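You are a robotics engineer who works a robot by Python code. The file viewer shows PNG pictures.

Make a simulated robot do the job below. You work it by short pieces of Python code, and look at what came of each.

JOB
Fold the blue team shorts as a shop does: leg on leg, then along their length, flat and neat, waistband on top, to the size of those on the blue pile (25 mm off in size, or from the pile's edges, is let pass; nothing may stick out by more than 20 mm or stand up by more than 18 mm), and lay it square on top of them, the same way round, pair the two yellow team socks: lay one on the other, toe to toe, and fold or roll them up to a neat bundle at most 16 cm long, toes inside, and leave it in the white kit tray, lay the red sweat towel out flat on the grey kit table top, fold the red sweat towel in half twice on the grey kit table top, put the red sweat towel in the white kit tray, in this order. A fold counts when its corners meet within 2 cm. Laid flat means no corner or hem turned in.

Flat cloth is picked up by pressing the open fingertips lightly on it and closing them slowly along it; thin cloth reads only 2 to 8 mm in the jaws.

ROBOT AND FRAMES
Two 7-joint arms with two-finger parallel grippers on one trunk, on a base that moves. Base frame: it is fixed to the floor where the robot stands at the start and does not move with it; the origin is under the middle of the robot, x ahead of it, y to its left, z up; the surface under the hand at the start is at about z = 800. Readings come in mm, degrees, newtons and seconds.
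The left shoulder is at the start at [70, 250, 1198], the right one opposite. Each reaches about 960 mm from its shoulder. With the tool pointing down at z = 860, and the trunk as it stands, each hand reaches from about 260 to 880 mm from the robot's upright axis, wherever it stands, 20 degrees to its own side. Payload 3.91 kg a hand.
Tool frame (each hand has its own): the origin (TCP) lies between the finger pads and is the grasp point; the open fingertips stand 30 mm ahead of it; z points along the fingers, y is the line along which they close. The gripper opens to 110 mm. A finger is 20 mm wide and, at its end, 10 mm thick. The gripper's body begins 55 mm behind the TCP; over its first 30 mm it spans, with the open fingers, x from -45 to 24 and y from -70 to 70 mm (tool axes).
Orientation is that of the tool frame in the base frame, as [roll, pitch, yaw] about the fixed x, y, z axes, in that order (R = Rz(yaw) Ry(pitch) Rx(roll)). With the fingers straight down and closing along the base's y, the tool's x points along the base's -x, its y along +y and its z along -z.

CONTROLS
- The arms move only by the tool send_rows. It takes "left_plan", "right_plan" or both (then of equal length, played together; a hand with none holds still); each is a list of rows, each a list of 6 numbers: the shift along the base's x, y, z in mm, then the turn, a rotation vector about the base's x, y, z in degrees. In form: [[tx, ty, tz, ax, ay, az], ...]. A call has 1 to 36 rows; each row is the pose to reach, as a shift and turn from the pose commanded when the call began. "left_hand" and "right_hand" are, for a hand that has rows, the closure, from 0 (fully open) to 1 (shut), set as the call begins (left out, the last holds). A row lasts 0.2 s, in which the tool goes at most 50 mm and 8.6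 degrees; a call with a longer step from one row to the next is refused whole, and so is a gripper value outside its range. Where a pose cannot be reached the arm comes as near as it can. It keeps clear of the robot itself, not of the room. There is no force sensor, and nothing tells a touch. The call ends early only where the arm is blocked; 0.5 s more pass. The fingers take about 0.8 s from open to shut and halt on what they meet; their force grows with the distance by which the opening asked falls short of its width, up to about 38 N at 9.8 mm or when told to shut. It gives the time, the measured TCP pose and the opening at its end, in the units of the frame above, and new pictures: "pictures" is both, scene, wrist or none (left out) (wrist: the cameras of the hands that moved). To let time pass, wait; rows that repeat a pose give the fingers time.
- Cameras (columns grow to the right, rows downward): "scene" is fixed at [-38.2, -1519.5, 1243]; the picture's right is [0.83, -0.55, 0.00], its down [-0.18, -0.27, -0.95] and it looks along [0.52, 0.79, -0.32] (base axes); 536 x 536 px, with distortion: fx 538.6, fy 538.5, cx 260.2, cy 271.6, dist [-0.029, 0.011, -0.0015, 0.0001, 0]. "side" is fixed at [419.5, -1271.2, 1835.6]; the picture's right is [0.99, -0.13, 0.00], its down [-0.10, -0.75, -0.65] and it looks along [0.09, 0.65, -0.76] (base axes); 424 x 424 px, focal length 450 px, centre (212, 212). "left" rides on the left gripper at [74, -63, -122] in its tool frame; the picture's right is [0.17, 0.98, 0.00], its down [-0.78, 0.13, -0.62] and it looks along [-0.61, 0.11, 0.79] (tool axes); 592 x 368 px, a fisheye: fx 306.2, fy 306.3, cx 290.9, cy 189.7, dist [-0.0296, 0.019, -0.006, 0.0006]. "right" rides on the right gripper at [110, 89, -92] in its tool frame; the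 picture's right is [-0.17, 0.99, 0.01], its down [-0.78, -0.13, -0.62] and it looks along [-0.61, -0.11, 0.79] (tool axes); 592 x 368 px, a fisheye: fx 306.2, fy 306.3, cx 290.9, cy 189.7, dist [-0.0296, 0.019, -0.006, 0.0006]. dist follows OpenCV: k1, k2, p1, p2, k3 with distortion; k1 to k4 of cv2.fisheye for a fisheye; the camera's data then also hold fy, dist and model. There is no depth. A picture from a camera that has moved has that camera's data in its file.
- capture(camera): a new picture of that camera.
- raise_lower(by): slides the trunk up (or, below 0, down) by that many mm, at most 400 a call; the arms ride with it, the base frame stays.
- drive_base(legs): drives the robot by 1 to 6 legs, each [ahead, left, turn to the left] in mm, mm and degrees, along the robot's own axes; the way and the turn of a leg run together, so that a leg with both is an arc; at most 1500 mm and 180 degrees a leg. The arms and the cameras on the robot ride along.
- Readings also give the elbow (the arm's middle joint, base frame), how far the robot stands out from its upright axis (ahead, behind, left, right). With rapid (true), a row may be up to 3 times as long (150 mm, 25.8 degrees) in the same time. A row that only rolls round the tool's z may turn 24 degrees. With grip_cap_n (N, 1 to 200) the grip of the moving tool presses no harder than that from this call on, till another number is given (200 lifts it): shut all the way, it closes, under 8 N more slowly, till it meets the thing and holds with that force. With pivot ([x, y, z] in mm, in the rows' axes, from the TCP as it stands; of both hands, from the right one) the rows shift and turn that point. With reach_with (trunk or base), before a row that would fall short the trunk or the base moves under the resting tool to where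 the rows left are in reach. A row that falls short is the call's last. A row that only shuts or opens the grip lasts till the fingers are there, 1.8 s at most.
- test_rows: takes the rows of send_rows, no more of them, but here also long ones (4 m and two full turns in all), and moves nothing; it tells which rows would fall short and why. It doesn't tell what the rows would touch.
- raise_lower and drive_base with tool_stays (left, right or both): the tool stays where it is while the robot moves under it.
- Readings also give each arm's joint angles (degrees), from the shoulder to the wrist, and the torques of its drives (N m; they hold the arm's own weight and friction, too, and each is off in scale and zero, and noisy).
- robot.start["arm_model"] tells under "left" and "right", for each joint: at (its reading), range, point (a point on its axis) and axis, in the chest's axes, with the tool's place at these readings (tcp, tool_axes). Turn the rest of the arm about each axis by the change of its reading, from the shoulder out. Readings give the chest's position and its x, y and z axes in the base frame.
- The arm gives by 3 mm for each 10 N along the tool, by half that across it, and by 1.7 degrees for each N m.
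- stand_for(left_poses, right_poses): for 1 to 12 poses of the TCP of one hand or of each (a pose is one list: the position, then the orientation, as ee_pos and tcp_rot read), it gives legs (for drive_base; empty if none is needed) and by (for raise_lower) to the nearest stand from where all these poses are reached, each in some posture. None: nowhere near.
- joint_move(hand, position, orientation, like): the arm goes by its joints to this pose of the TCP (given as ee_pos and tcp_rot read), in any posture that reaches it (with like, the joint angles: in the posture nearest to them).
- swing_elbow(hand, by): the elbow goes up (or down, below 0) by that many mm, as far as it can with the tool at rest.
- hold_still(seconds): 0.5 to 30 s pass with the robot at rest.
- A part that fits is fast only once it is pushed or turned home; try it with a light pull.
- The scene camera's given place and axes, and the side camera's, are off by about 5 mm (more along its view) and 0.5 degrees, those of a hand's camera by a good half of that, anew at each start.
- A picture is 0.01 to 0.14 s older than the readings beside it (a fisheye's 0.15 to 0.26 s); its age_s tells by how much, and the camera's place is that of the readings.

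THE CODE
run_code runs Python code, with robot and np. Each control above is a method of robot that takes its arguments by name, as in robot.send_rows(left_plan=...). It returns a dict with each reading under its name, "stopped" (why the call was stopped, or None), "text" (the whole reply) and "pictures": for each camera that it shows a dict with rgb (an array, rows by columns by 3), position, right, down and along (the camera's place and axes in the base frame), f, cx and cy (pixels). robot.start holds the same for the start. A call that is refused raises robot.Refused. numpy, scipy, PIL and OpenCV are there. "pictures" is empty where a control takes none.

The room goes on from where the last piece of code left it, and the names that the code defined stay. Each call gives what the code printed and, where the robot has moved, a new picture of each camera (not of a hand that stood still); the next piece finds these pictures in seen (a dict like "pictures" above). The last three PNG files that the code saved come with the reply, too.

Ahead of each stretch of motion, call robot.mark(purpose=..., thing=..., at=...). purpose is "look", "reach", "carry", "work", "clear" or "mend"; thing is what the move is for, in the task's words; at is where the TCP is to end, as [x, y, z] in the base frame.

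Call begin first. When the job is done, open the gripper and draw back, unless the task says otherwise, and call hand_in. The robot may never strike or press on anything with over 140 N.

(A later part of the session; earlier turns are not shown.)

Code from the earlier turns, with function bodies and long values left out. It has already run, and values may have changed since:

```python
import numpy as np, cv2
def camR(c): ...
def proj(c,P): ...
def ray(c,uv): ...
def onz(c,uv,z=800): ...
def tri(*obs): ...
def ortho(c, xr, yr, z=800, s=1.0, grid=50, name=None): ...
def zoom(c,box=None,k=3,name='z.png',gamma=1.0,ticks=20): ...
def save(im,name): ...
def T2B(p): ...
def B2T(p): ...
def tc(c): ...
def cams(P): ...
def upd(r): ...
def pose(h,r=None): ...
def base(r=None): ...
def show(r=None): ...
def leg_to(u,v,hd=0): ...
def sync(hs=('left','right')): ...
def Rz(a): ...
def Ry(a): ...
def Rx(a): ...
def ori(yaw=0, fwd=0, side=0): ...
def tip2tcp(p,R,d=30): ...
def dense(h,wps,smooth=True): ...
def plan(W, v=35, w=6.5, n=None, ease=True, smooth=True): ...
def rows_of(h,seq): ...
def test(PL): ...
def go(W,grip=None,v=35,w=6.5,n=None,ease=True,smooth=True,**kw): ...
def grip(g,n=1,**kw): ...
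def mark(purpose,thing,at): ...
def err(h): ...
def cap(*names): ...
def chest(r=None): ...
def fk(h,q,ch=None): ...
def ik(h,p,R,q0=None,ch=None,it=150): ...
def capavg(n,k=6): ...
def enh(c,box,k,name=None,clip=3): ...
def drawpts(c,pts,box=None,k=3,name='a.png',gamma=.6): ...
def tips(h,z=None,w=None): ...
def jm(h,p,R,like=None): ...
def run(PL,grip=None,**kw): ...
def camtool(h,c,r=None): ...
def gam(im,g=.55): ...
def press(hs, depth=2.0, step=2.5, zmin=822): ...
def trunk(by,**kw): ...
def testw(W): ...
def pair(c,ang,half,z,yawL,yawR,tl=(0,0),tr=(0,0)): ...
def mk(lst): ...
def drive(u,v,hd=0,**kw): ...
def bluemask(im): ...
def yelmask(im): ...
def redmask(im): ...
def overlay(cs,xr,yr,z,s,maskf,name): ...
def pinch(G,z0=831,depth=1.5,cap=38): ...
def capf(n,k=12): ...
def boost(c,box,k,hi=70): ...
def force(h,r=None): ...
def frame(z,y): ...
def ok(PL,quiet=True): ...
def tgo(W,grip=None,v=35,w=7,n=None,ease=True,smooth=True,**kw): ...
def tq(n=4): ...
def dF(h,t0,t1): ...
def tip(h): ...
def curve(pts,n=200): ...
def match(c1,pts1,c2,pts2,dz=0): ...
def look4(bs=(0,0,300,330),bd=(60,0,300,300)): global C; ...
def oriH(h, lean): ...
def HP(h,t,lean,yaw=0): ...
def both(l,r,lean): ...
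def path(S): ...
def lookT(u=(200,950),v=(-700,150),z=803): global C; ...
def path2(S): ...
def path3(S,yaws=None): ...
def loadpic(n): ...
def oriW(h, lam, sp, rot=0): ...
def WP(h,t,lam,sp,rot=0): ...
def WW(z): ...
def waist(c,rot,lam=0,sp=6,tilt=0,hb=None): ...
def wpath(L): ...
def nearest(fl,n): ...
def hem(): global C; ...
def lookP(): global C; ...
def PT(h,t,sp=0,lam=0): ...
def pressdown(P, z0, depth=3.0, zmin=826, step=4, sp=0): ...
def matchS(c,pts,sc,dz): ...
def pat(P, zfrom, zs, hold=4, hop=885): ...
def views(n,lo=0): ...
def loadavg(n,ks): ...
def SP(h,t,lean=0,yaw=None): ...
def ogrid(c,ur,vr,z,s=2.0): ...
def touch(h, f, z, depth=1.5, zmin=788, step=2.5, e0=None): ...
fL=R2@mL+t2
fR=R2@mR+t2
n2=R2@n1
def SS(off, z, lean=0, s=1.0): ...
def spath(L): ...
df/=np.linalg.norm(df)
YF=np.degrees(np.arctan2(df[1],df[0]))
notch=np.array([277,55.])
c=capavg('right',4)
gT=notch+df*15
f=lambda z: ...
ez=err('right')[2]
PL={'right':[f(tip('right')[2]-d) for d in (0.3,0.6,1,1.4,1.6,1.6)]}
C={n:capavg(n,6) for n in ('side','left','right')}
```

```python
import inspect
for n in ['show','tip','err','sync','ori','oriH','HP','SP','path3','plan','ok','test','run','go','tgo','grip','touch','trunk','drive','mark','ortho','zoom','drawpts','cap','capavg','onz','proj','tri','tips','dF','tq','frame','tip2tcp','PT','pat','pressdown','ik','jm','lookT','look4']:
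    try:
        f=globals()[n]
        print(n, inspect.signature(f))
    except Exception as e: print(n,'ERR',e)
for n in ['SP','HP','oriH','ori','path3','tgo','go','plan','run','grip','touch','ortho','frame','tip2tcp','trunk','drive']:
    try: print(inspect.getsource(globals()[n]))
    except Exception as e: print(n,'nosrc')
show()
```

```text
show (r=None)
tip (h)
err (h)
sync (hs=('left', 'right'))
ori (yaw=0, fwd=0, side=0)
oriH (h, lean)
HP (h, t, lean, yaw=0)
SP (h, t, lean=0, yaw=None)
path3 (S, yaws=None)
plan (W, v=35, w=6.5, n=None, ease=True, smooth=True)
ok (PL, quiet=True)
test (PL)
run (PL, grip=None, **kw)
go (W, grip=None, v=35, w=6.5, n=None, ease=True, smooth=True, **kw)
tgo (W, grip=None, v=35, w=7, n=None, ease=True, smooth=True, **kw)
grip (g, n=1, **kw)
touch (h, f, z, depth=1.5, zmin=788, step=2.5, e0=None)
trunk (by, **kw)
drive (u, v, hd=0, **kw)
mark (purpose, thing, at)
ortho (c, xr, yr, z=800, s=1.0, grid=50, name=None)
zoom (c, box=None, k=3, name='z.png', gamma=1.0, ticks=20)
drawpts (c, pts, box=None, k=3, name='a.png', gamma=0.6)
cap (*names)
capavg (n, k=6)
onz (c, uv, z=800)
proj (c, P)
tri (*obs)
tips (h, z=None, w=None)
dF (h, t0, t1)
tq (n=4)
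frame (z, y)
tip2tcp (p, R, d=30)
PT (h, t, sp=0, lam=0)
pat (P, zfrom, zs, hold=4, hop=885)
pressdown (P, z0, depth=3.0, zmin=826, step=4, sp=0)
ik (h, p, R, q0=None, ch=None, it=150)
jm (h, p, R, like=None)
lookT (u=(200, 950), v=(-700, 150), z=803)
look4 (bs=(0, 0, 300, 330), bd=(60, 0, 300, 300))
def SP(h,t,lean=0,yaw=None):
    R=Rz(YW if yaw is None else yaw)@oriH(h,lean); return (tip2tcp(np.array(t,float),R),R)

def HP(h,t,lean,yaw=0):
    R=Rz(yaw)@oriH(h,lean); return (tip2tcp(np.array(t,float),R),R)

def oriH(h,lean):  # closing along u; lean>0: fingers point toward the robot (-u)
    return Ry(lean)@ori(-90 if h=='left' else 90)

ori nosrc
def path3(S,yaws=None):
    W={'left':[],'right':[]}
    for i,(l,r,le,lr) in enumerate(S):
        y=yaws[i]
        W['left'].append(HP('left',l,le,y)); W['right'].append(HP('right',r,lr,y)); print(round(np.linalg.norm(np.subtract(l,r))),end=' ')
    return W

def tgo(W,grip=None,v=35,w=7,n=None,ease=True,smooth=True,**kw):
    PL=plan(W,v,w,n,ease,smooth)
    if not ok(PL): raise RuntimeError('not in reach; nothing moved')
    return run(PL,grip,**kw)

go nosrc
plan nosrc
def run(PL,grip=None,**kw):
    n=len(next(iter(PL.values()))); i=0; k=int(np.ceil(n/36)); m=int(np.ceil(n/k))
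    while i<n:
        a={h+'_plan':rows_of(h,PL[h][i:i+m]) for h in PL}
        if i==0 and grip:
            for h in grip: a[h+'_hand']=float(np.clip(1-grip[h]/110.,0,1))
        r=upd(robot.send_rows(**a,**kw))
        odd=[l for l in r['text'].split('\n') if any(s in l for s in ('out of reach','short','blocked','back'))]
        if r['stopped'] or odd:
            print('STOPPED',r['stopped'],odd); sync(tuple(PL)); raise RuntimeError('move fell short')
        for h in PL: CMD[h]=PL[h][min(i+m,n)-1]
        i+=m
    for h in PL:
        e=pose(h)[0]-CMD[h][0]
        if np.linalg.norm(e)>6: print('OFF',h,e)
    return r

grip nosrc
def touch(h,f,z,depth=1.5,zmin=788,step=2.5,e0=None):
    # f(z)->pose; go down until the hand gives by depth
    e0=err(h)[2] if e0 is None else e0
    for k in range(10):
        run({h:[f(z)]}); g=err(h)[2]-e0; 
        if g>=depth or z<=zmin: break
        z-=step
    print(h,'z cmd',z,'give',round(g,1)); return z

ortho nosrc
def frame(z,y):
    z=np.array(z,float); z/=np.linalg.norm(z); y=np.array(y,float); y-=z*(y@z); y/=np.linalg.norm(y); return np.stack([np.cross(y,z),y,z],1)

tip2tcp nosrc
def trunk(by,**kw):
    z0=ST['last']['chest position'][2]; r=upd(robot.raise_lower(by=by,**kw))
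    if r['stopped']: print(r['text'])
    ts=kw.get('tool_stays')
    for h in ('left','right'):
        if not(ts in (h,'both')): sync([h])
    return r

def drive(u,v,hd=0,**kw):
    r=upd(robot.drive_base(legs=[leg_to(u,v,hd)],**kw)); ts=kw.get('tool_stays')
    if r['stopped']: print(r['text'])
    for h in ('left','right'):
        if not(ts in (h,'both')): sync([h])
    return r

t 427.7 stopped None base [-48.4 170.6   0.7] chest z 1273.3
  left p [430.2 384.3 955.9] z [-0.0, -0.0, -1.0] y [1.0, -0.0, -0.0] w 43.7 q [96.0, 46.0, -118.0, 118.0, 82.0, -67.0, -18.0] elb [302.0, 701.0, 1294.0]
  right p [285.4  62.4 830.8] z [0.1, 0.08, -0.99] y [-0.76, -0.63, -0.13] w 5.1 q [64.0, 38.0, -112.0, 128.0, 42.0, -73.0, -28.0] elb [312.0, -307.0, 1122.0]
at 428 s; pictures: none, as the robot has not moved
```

```python
C=cap('scene','side','left','right')
print(type(C), list(C.keys()) if isinstance(C,dict) else len(C))
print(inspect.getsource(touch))
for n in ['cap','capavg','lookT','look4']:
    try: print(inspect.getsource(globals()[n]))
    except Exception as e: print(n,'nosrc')
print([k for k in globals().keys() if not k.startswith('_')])
```

```text
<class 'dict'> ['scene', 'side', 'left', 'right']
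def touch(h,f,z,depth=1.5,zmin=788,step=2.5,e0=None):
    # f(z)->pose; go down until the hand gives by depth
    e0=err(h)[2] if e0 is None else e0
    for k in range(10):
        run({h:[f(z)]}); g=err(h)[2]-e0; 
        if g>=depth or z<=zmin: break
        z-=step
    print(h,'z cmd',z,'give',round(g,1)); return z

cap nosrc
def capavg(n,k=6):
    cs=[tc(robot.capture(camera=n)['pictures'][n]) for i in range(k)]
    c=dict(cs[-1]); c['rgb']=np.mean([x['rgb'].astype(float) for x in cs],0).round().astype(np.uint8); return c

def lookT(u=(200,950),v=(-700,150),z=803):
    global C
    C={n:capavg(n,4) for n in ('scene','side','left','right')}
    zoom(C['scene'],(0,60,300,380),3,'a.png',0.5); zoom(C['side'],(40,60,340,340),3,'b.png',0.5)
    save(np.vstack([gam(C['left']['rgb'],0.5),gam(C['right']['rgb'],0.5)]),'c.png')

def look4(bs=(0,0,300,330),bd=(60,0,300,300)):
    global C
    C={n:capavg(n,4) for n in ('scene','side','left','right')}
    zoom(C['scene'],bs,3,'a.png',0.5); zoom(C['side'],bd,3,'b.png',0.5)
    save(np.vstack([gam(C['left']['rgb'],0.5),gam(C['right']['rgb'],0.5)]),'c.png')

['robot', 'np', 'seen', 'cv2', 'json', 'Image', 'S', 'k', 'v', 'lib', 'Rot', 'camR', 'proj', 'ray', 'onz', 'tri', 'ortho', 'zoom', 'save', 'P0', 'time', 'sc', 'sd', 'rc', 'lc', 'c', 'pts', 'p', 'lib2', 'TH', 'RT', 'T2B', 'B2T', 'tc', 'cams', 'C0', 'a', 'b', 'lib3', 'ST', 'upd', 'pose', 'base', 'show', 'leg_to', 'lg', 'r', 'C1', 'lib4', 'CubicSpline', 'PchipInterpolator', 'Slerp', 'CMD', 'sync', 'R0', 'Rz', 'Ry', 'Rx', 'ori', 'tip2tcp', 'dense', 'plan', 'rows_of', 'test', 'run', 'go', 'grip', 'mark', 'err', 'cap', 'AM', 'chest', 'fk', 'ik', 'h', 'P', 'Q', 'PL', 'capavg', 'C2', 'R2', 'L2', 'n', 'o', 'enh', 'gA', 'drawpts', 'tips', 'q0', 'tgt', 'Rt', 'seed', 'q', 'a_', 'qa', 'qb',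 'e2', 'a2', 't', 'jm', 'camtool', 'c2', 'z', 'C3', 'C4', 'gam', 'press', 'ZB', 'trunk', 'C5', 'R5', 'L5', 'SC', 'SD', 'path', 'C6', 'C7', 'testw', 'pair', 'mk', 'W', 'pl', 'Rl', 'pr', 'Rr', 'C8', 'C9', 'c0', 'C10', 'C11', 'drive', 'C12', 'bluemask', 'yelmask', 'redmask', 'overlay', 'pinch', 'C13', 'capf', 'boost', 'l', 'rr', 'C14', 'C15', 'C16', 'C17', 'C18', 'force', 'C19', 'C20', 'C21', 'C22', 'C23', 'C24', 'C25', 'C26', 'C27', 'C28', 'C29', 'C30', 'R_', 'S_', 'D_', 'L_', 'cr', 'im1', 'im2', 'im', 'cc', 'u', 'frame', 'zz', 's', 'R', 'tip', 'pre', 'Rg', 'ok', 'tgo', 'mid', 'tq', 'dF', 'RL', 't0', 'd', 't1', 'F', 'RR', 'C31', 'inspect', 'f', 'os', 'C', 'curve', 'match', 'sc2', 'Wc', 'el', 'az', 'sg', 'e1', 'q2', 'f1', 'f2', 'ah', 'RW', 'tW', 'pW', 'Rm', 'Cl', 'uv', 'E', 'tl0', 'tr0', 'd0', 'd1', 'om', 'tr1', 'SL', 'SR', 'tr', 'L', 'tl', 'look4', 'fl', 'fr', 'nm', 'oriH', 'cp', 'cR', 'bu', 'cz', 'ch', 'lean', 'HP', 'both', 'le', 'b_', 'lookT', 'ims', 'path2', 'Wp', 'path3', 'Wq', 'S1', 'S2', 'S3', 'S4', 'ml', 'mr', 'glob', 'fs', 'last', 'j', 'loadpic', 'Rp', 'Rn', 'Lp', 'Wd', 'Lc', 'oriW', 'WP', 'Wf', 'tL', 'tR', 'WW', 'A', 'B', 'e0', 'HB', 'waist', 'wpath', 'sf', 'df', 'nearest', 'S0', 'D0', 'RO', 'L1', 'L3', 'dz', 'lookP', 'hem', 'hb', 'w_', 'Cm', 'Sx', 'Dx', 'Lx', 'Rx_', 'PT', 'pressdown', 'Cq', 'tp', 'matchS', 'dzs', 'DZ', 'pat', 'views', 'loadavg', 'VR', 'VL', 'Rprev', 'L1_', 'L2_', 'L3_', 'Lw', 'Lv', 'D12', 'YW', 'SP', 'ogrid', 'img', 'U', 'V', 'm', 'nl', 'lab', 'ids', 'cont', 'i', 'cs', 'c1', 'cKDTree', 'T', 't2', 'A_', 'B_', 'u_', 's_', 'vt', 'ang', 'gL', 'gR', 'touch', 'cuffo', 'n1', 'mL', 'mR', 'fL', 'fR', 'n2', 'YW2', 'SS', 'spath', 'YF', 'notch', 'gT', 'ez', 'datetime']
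at 428 s; pictures: none, as the robot has not moved
```

```python
C={n:capavg(n,4) for n in ('scene','side','left','right')}
ims=[ortho(C[n],(200,560),(-20,440),z=802,s=2.0) for n in ('left','side','scene')]
print([i.shape for i in ims])
save(gam(ims[0],0.6),'a.png'); save(gam(ims[1],0.6),'b.png')
save(np.vstack([gam(C['left']['rgb'],0.5),gam(C['right']['rgb'],0.5)]),'c.png')
print(tip('right'),err('right'),tip('left'),df,YF,gT)
```

```text
[(720, 920, 3), (720, 920, 3), (720, 920, 3)]
[288.5  64.6 796.4] [-0.3  0.1  4.6] [430. 385. 925.] [0.8 0.6] 39.73230287195577 [288.5  64.6]
at 428 s; pictures: a.png, b.png, c.png
```

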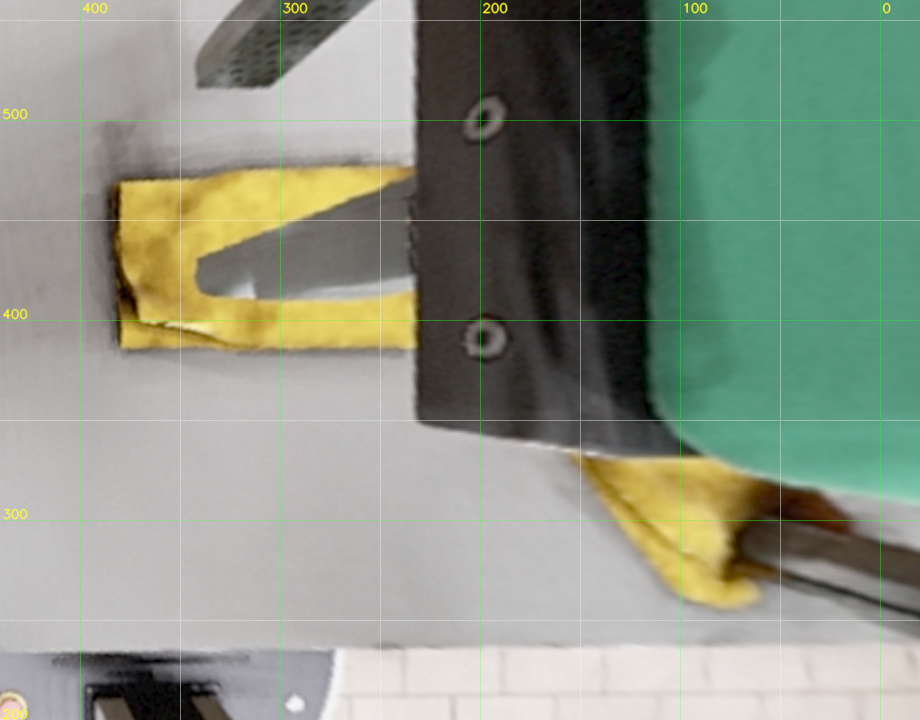

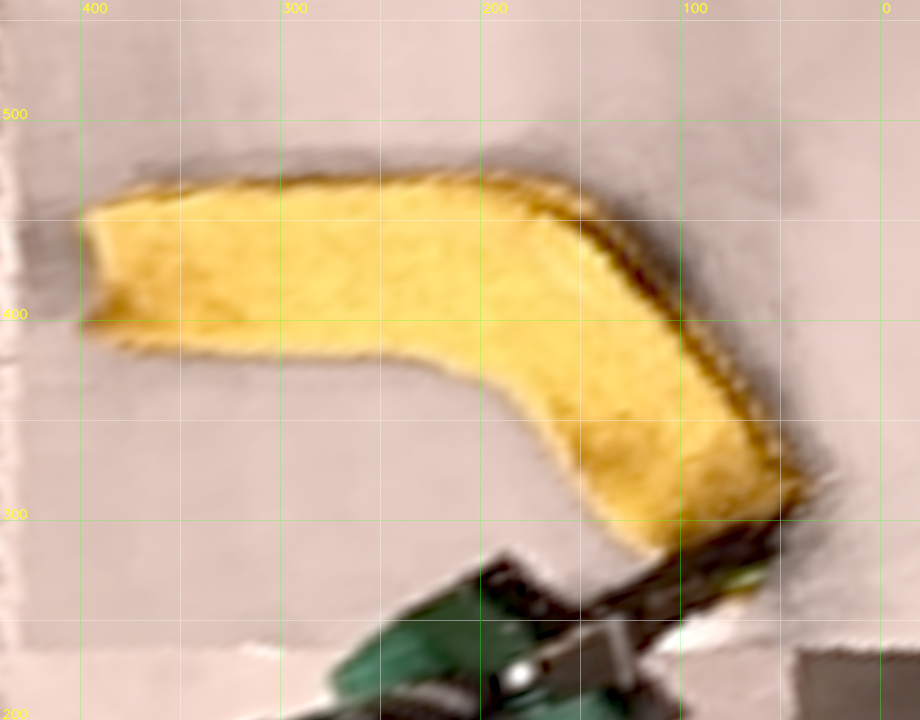

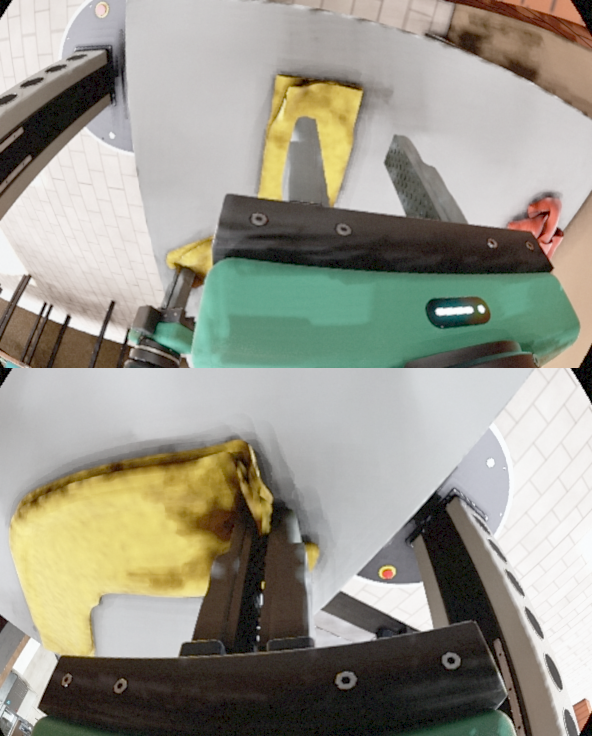

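```python
zoom(C['right'],(150,50,370,300),4,'a.png',0.5)
zoom(C['left'],(130,210,250,330),6,'b.png',0.5)
zoom(C['scene'],(0,150,200,300),5,'c.png',0.5)
for n in C: print(n,C[n]['position'])
```

```text
scene [  491.3 -1438.4  1243. ]
side [  834.5 -1046.7  1835.6]
left [ 385.   462.2 1076.4]
right [307.3 -19.7 921.6]
at 428 s; pictures: a.png, b.png, c.png
```

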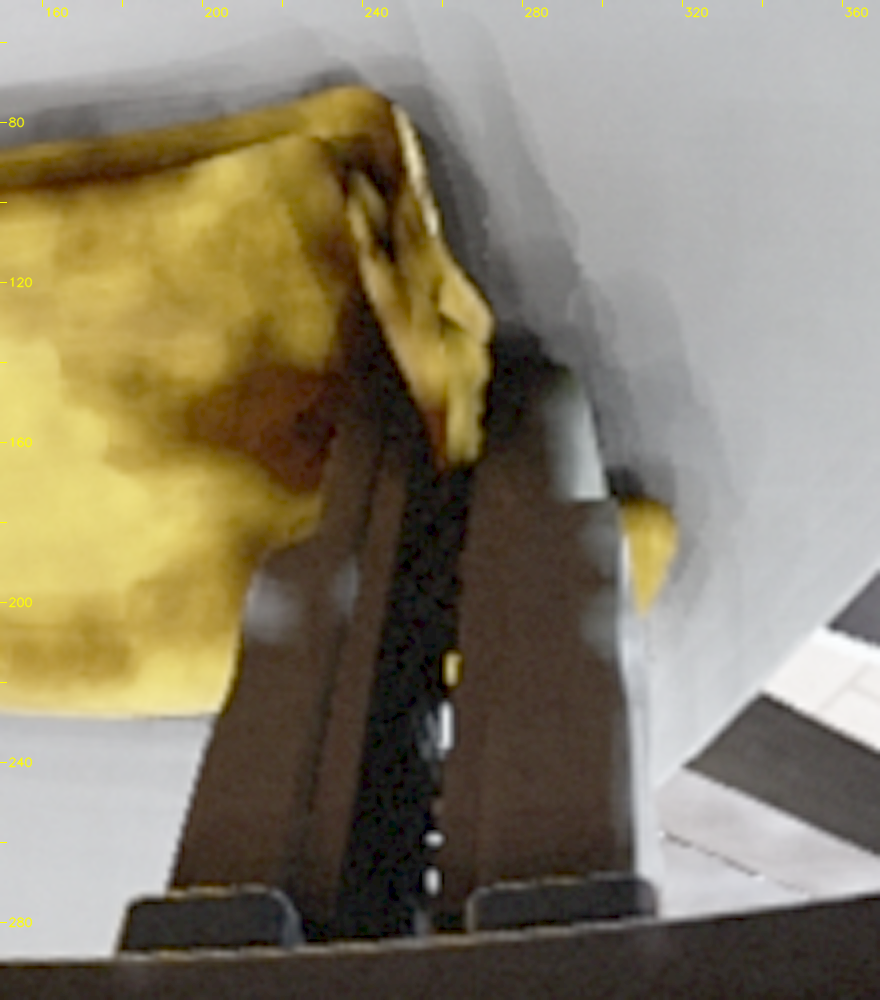

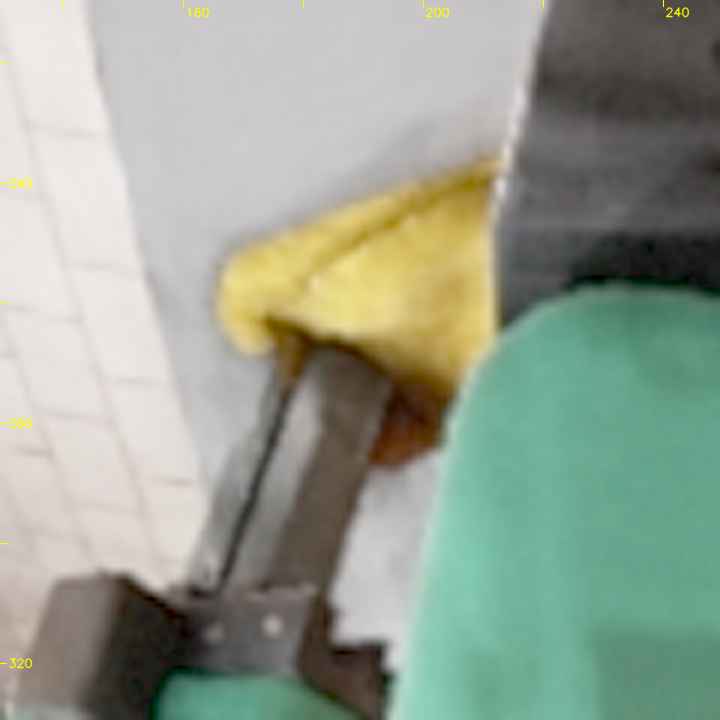

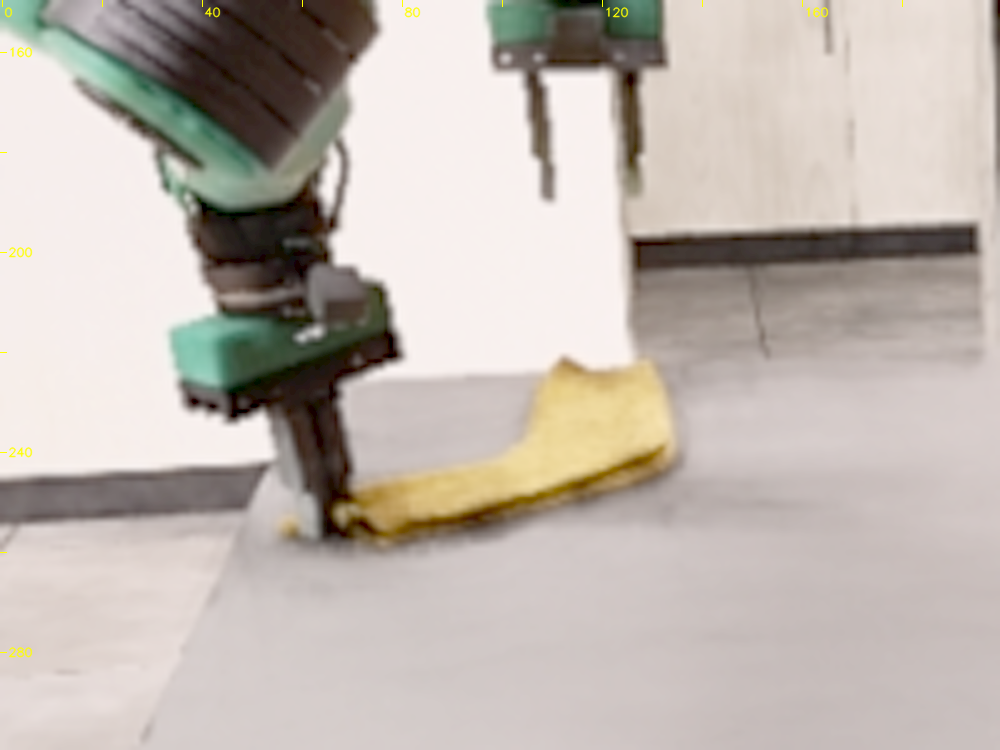

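```python
def FT(s,h,lean,lat=0):
    nf=np.array([-df[1],df[0]]); p=gT+df*s+nf*lat
    return SP('right',[p[0],p[1],800+h],lean,YF)
W={'right':[FT(4,14,-4),FT(28,46,5),FT(68,72,16),FT(106,52,29),FT(140,18,40)]}
e=gT+df*140
mark('work','yellow team socks',[e[0],e[1],818])
PL=plan(W,22,6); print(len(PL['right']),ok(PL))
tgo(W,v=22,w=6); show()
C={n:capavg(n,4) for n in ('scene','side','left','right')}
zoom(C['scene'],(0,150,200,300),5,'a.png',0.5)
save(gam(ortho(C['side'],(200,560),(-20,440),z=802,s=2.0),0.6),'b.png')
save(np.vstack([gam(C['left']['rgb'],0.5),gam(C['right']['rgb'],0.5)]),'c.png')
```

```text
12 True
t 430.6 stopped None base [-48.4 170.6   0.7] chest z 1273.1
  left p [430.3 385.2 955.6] z [-0.0, -0.0, -1.0] y [1.0, -0.0, -0.0] w 43.7 q [96.0, 46.0, -118.0, 118.0, 82.0, -67.0, -18.0] elb [302.0, 701.0, 1294.0]
  right p [410.7 166.5 842. ] z [-0.49, -0.41, -0.77] y [-0.59, -0.49, 0.64] w 4.7 q [69.0, 4.0, -105.0, 73.0, 96.0, -102.0, -56.0] elb [394.0, -85.0, 1127.0]
at 431 s; pictures: scene, right, side, a.png, b.png, c.png
```

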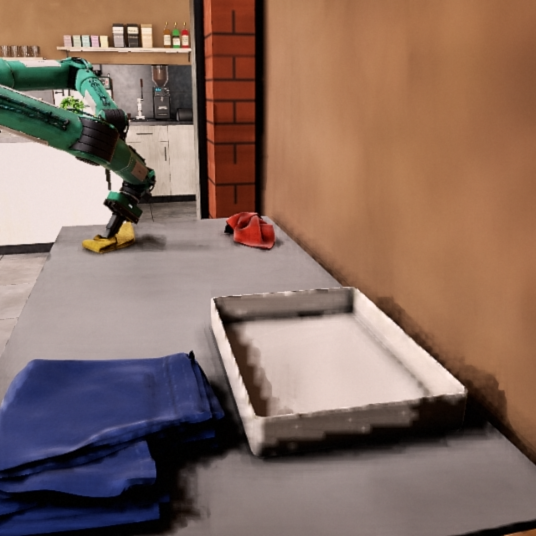

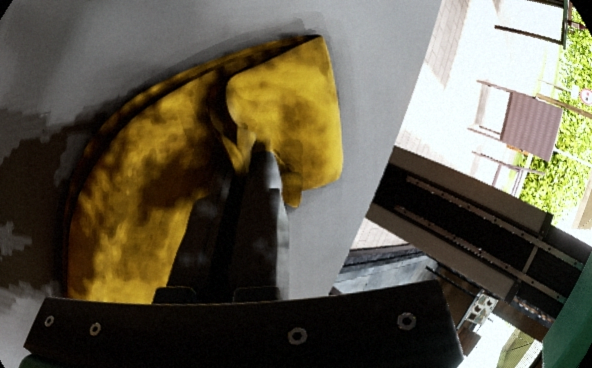

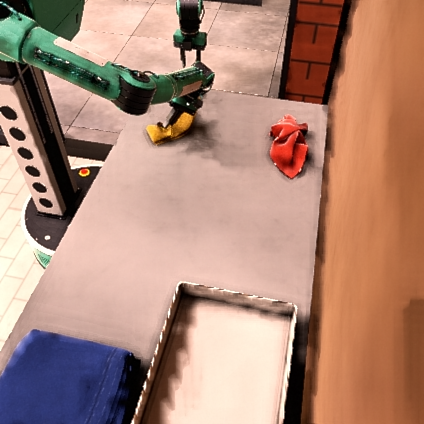

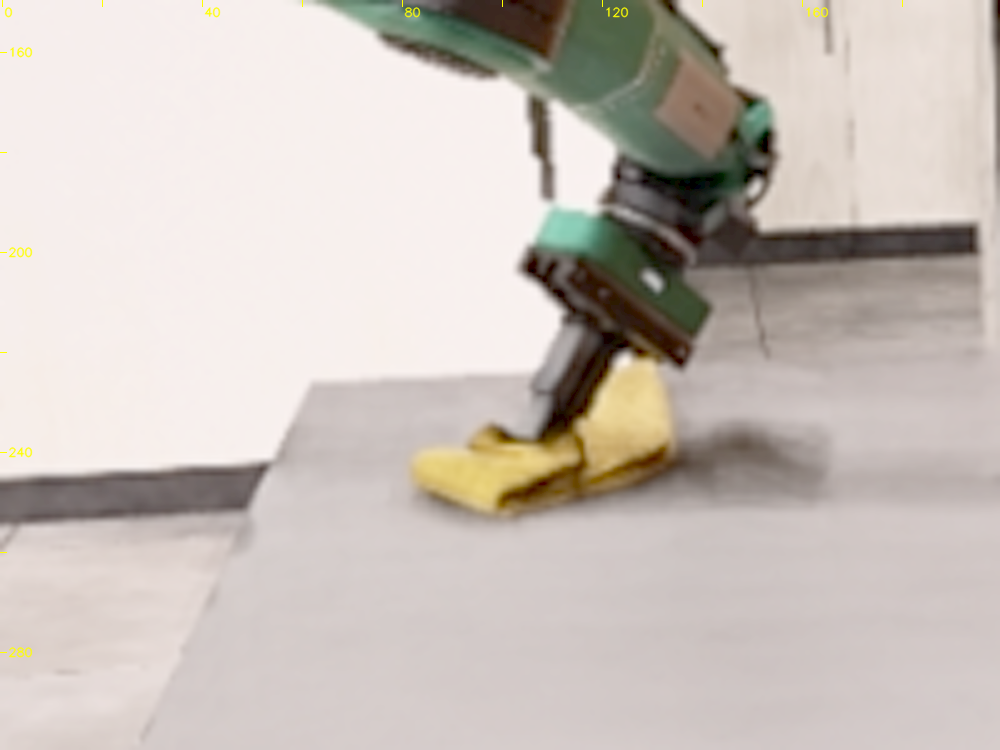

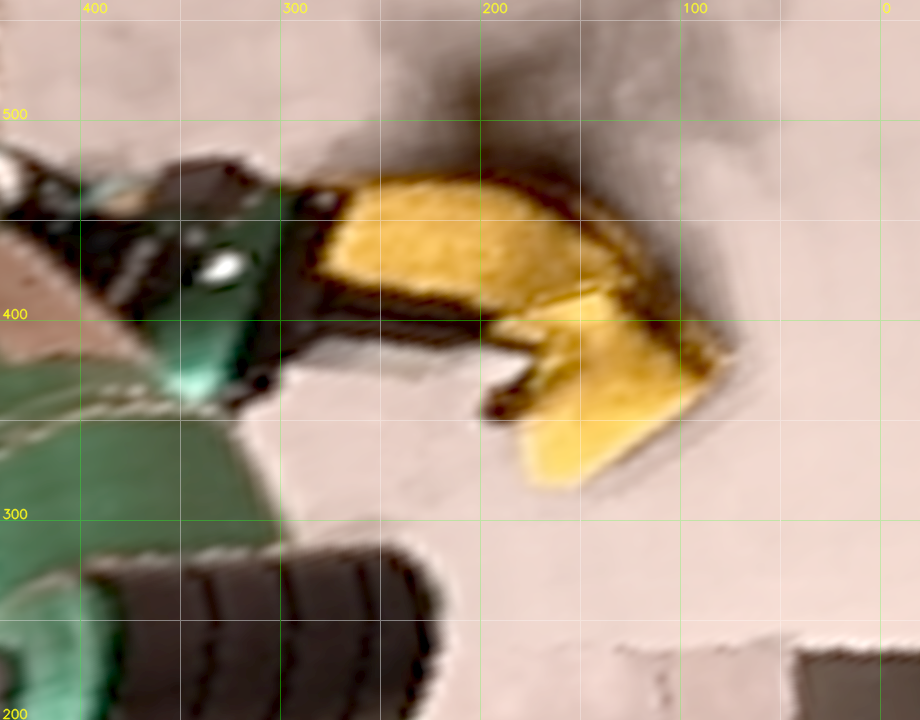

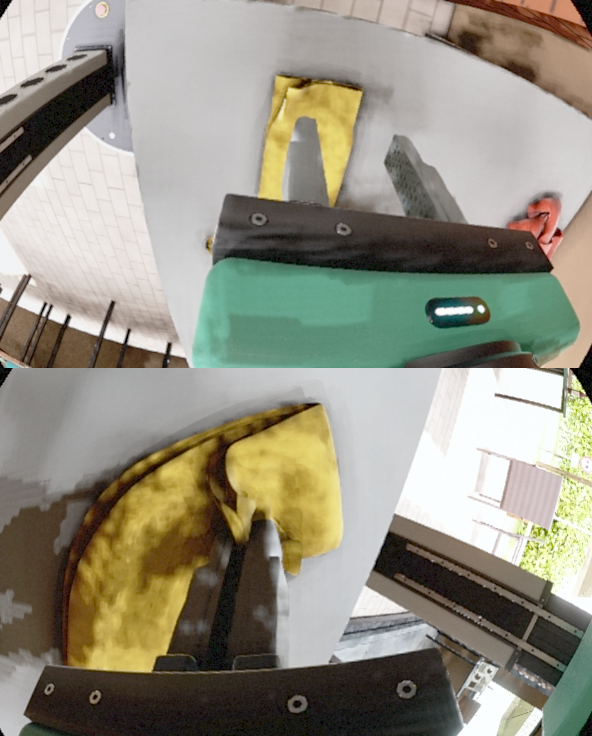

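```python
save(gam(ortho(C['right'],(280,520),(40,320),z=806,s=3.5,grid=20),0.6),'a.png')
zoom(C['right'],(150,20,370,240),4,'b.png',0.5)
for uv in [(321,36),(342,176),(228,80),(250,140),(297,207)]:
    p=onz(C['right'],uv,808); d=p[:2]-gT; print(uv,p,'s',d@df,'lat',d@np.array([-df[1],df[0]]))
```

```text
Traceback (most recent call last):
  File "code158", line 4, in <module>
    p=onz(C['right'],uv,808); d=p[:2]-gT; print(uv,p,'s',d@df,'lat',d@np.array([-df[1],df[0]]))
                                ~~~~~^~~
ValueError: operands could not be broadcast together with shapes (1,3) (2,)
at 431 s; pictures: a.png, b.png
```

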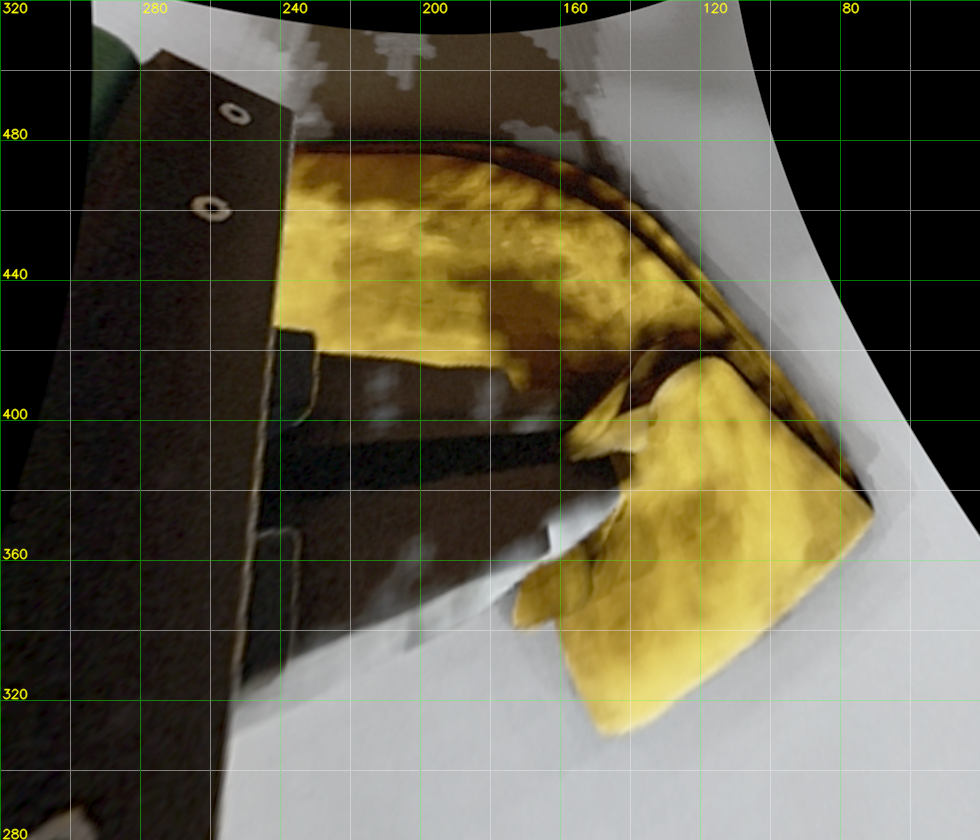

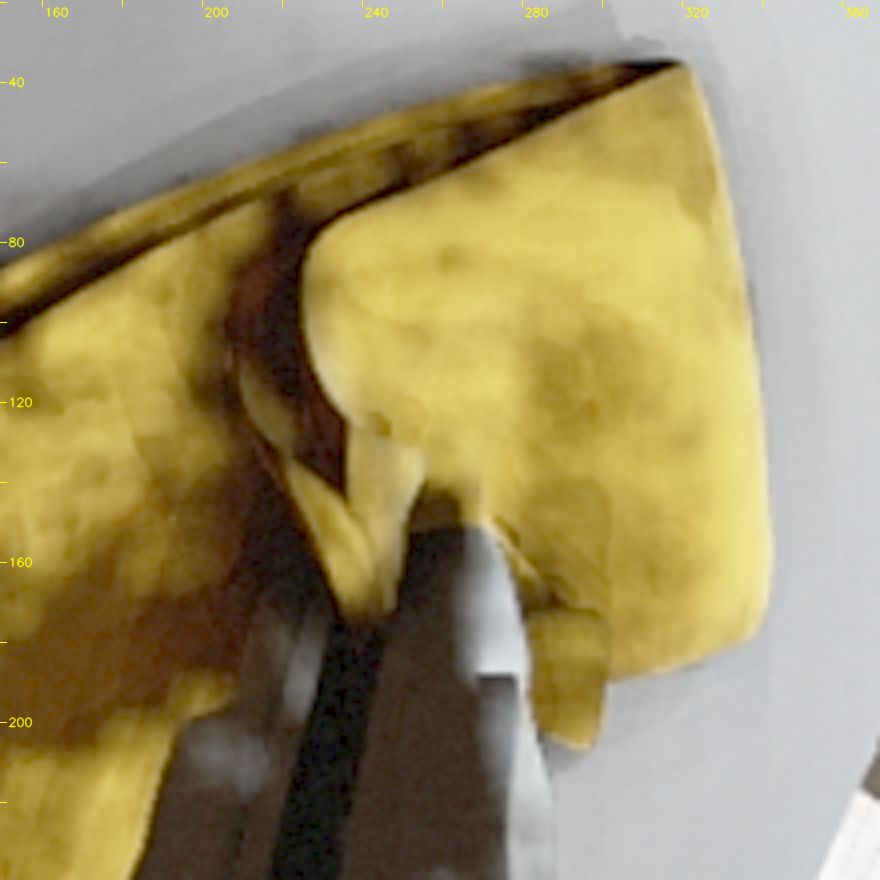

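```python
e=gT+df*(69+8)
mark('clear','yellow team socks',[*(gT+df*160),880])
grip({'right':20},2)
W={'right':[FT(140+19,18+23,40),FT(150,75,28)]}
tgo(W,v=25,w=7)
mark('reach','yellow team socks',[e[0],e[1],890])
W={'right':[FT(110,80,10),FT(77,62,-7)]}
tgo(W,grip={'right':50},v=30,w=7); show()
C={n:capavg(n,4) for n in ('scene','side','left','right')}
zoom(C['scene'],(0,150,200,300),5,'a.png',0.5)
save(gam(ortho(C['right'],(280,520),(40,320),z=806,s=3.5,grid=20),0.6),'b.png')
save(np.vstack([gam(C['left']['rgb'],0.5),gam(C['right']['rgb'],0.5)]),'c.png')
```

```text
t 434.5 stopped None base [-48.4 170.6   0.7] chest z 1273.1
  left p [430.4 384.4 955.4] z [-0.0, -0.0, -1.0] y [1.0, -0.0, -0.0] w 43.7 q [96.0, 46.0, -118.0, 118.0, 82.0, -67.0, -18.0] elb [302.0, 702.0, 1293.0]
  right p [345.  110.5 893. ] z [0.1, 0.08, -0.99] y [-0.76, -0.64, -0.12] w 49.9 q [72.0, 32.0, -105.0, 124.0, 57.0, -76.0, -30.0] elb [356.0, -266.0, 1162.0]
at 434 s; pictures: scene, right, side, a.png, b.png, c.png
```

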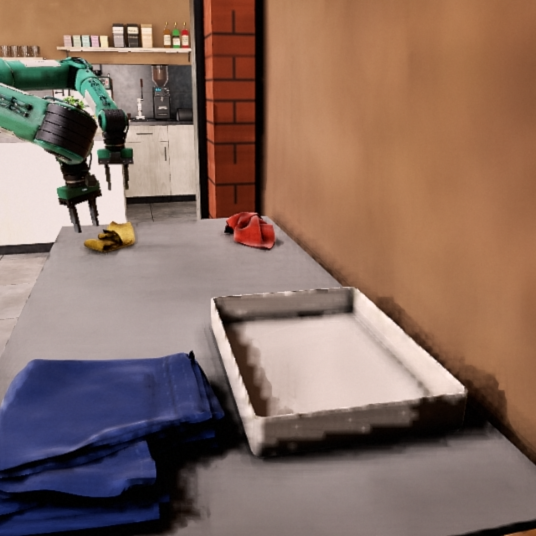

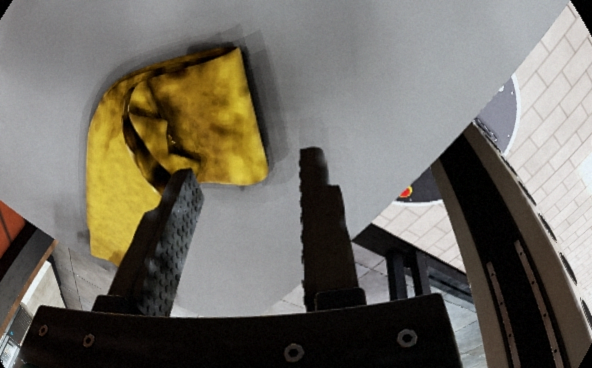

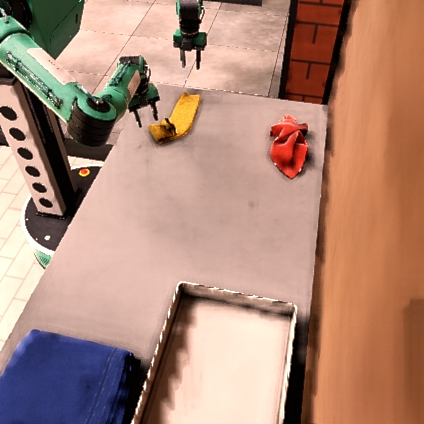

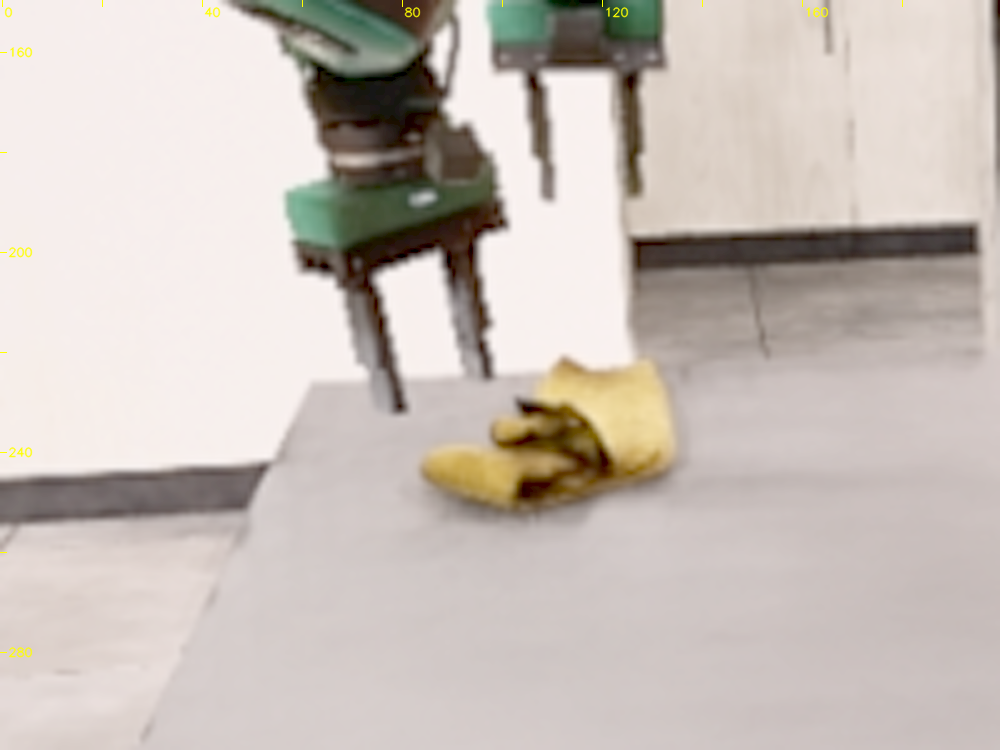

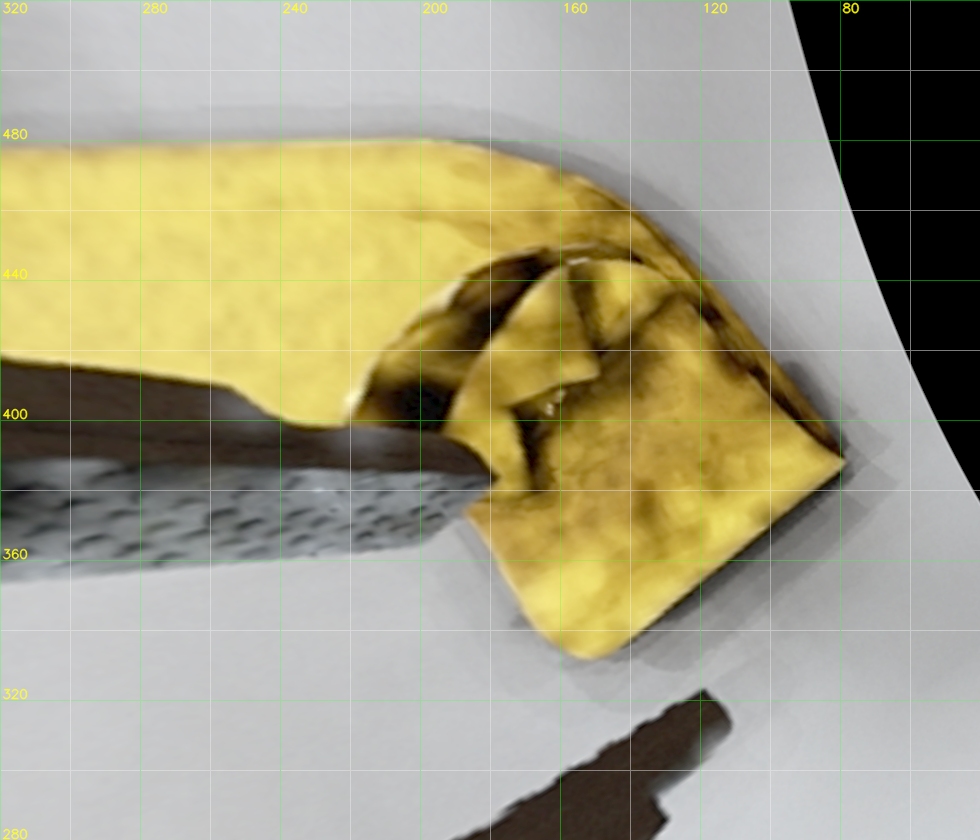

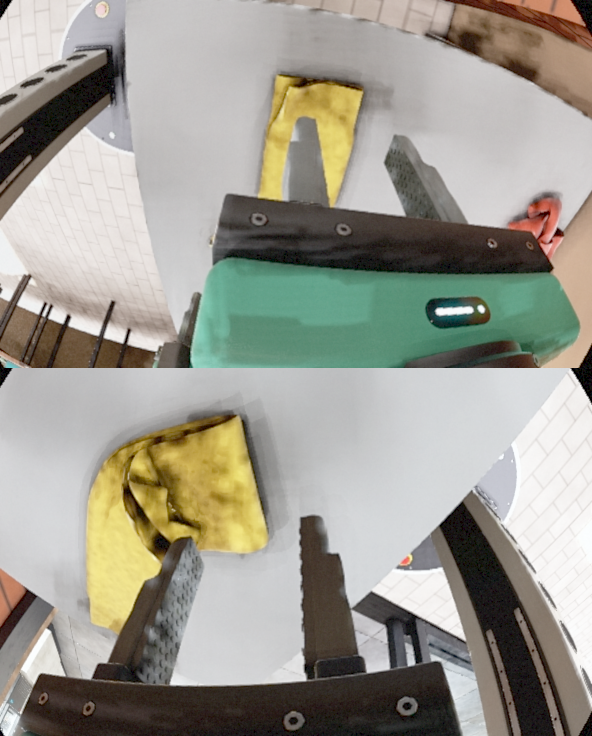

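```python
zoom(C['right'],(70,30,290,230),4,'a.png',0.5)
zoom(C['side'],(135,85,215,155),10,'b.png',0.5)
zoom(C['scene'],(75,210,145,260),14,'c.png',0.5)
print(C['right']['position'])
def sl(p):
    d=np.ravel(p)[:2]-gT; return round(d@df,1),round(d@np.array([-df[1],df[0]]),1)
for uv in [(240,47),(268,178),(258,110)]:
    p=np.ravel(onz(C['right'],uv,808)); print(uv,p,sl(p))
```

```text
[361.7  21.1 976.4]
(240, 47) [386.8  77.2 808. ] (np.float64(83.6), np.float64(-53.1))
(268, 178) [330.1 150.5 808. ] (np.float64(86.9), np.float64(39.5))
(258, 110) [359.3 107.7 808. ] (np.float64(82.0), np.float64(-12.1))
at 434 s; pictures: a.png, b.png, c.png
```

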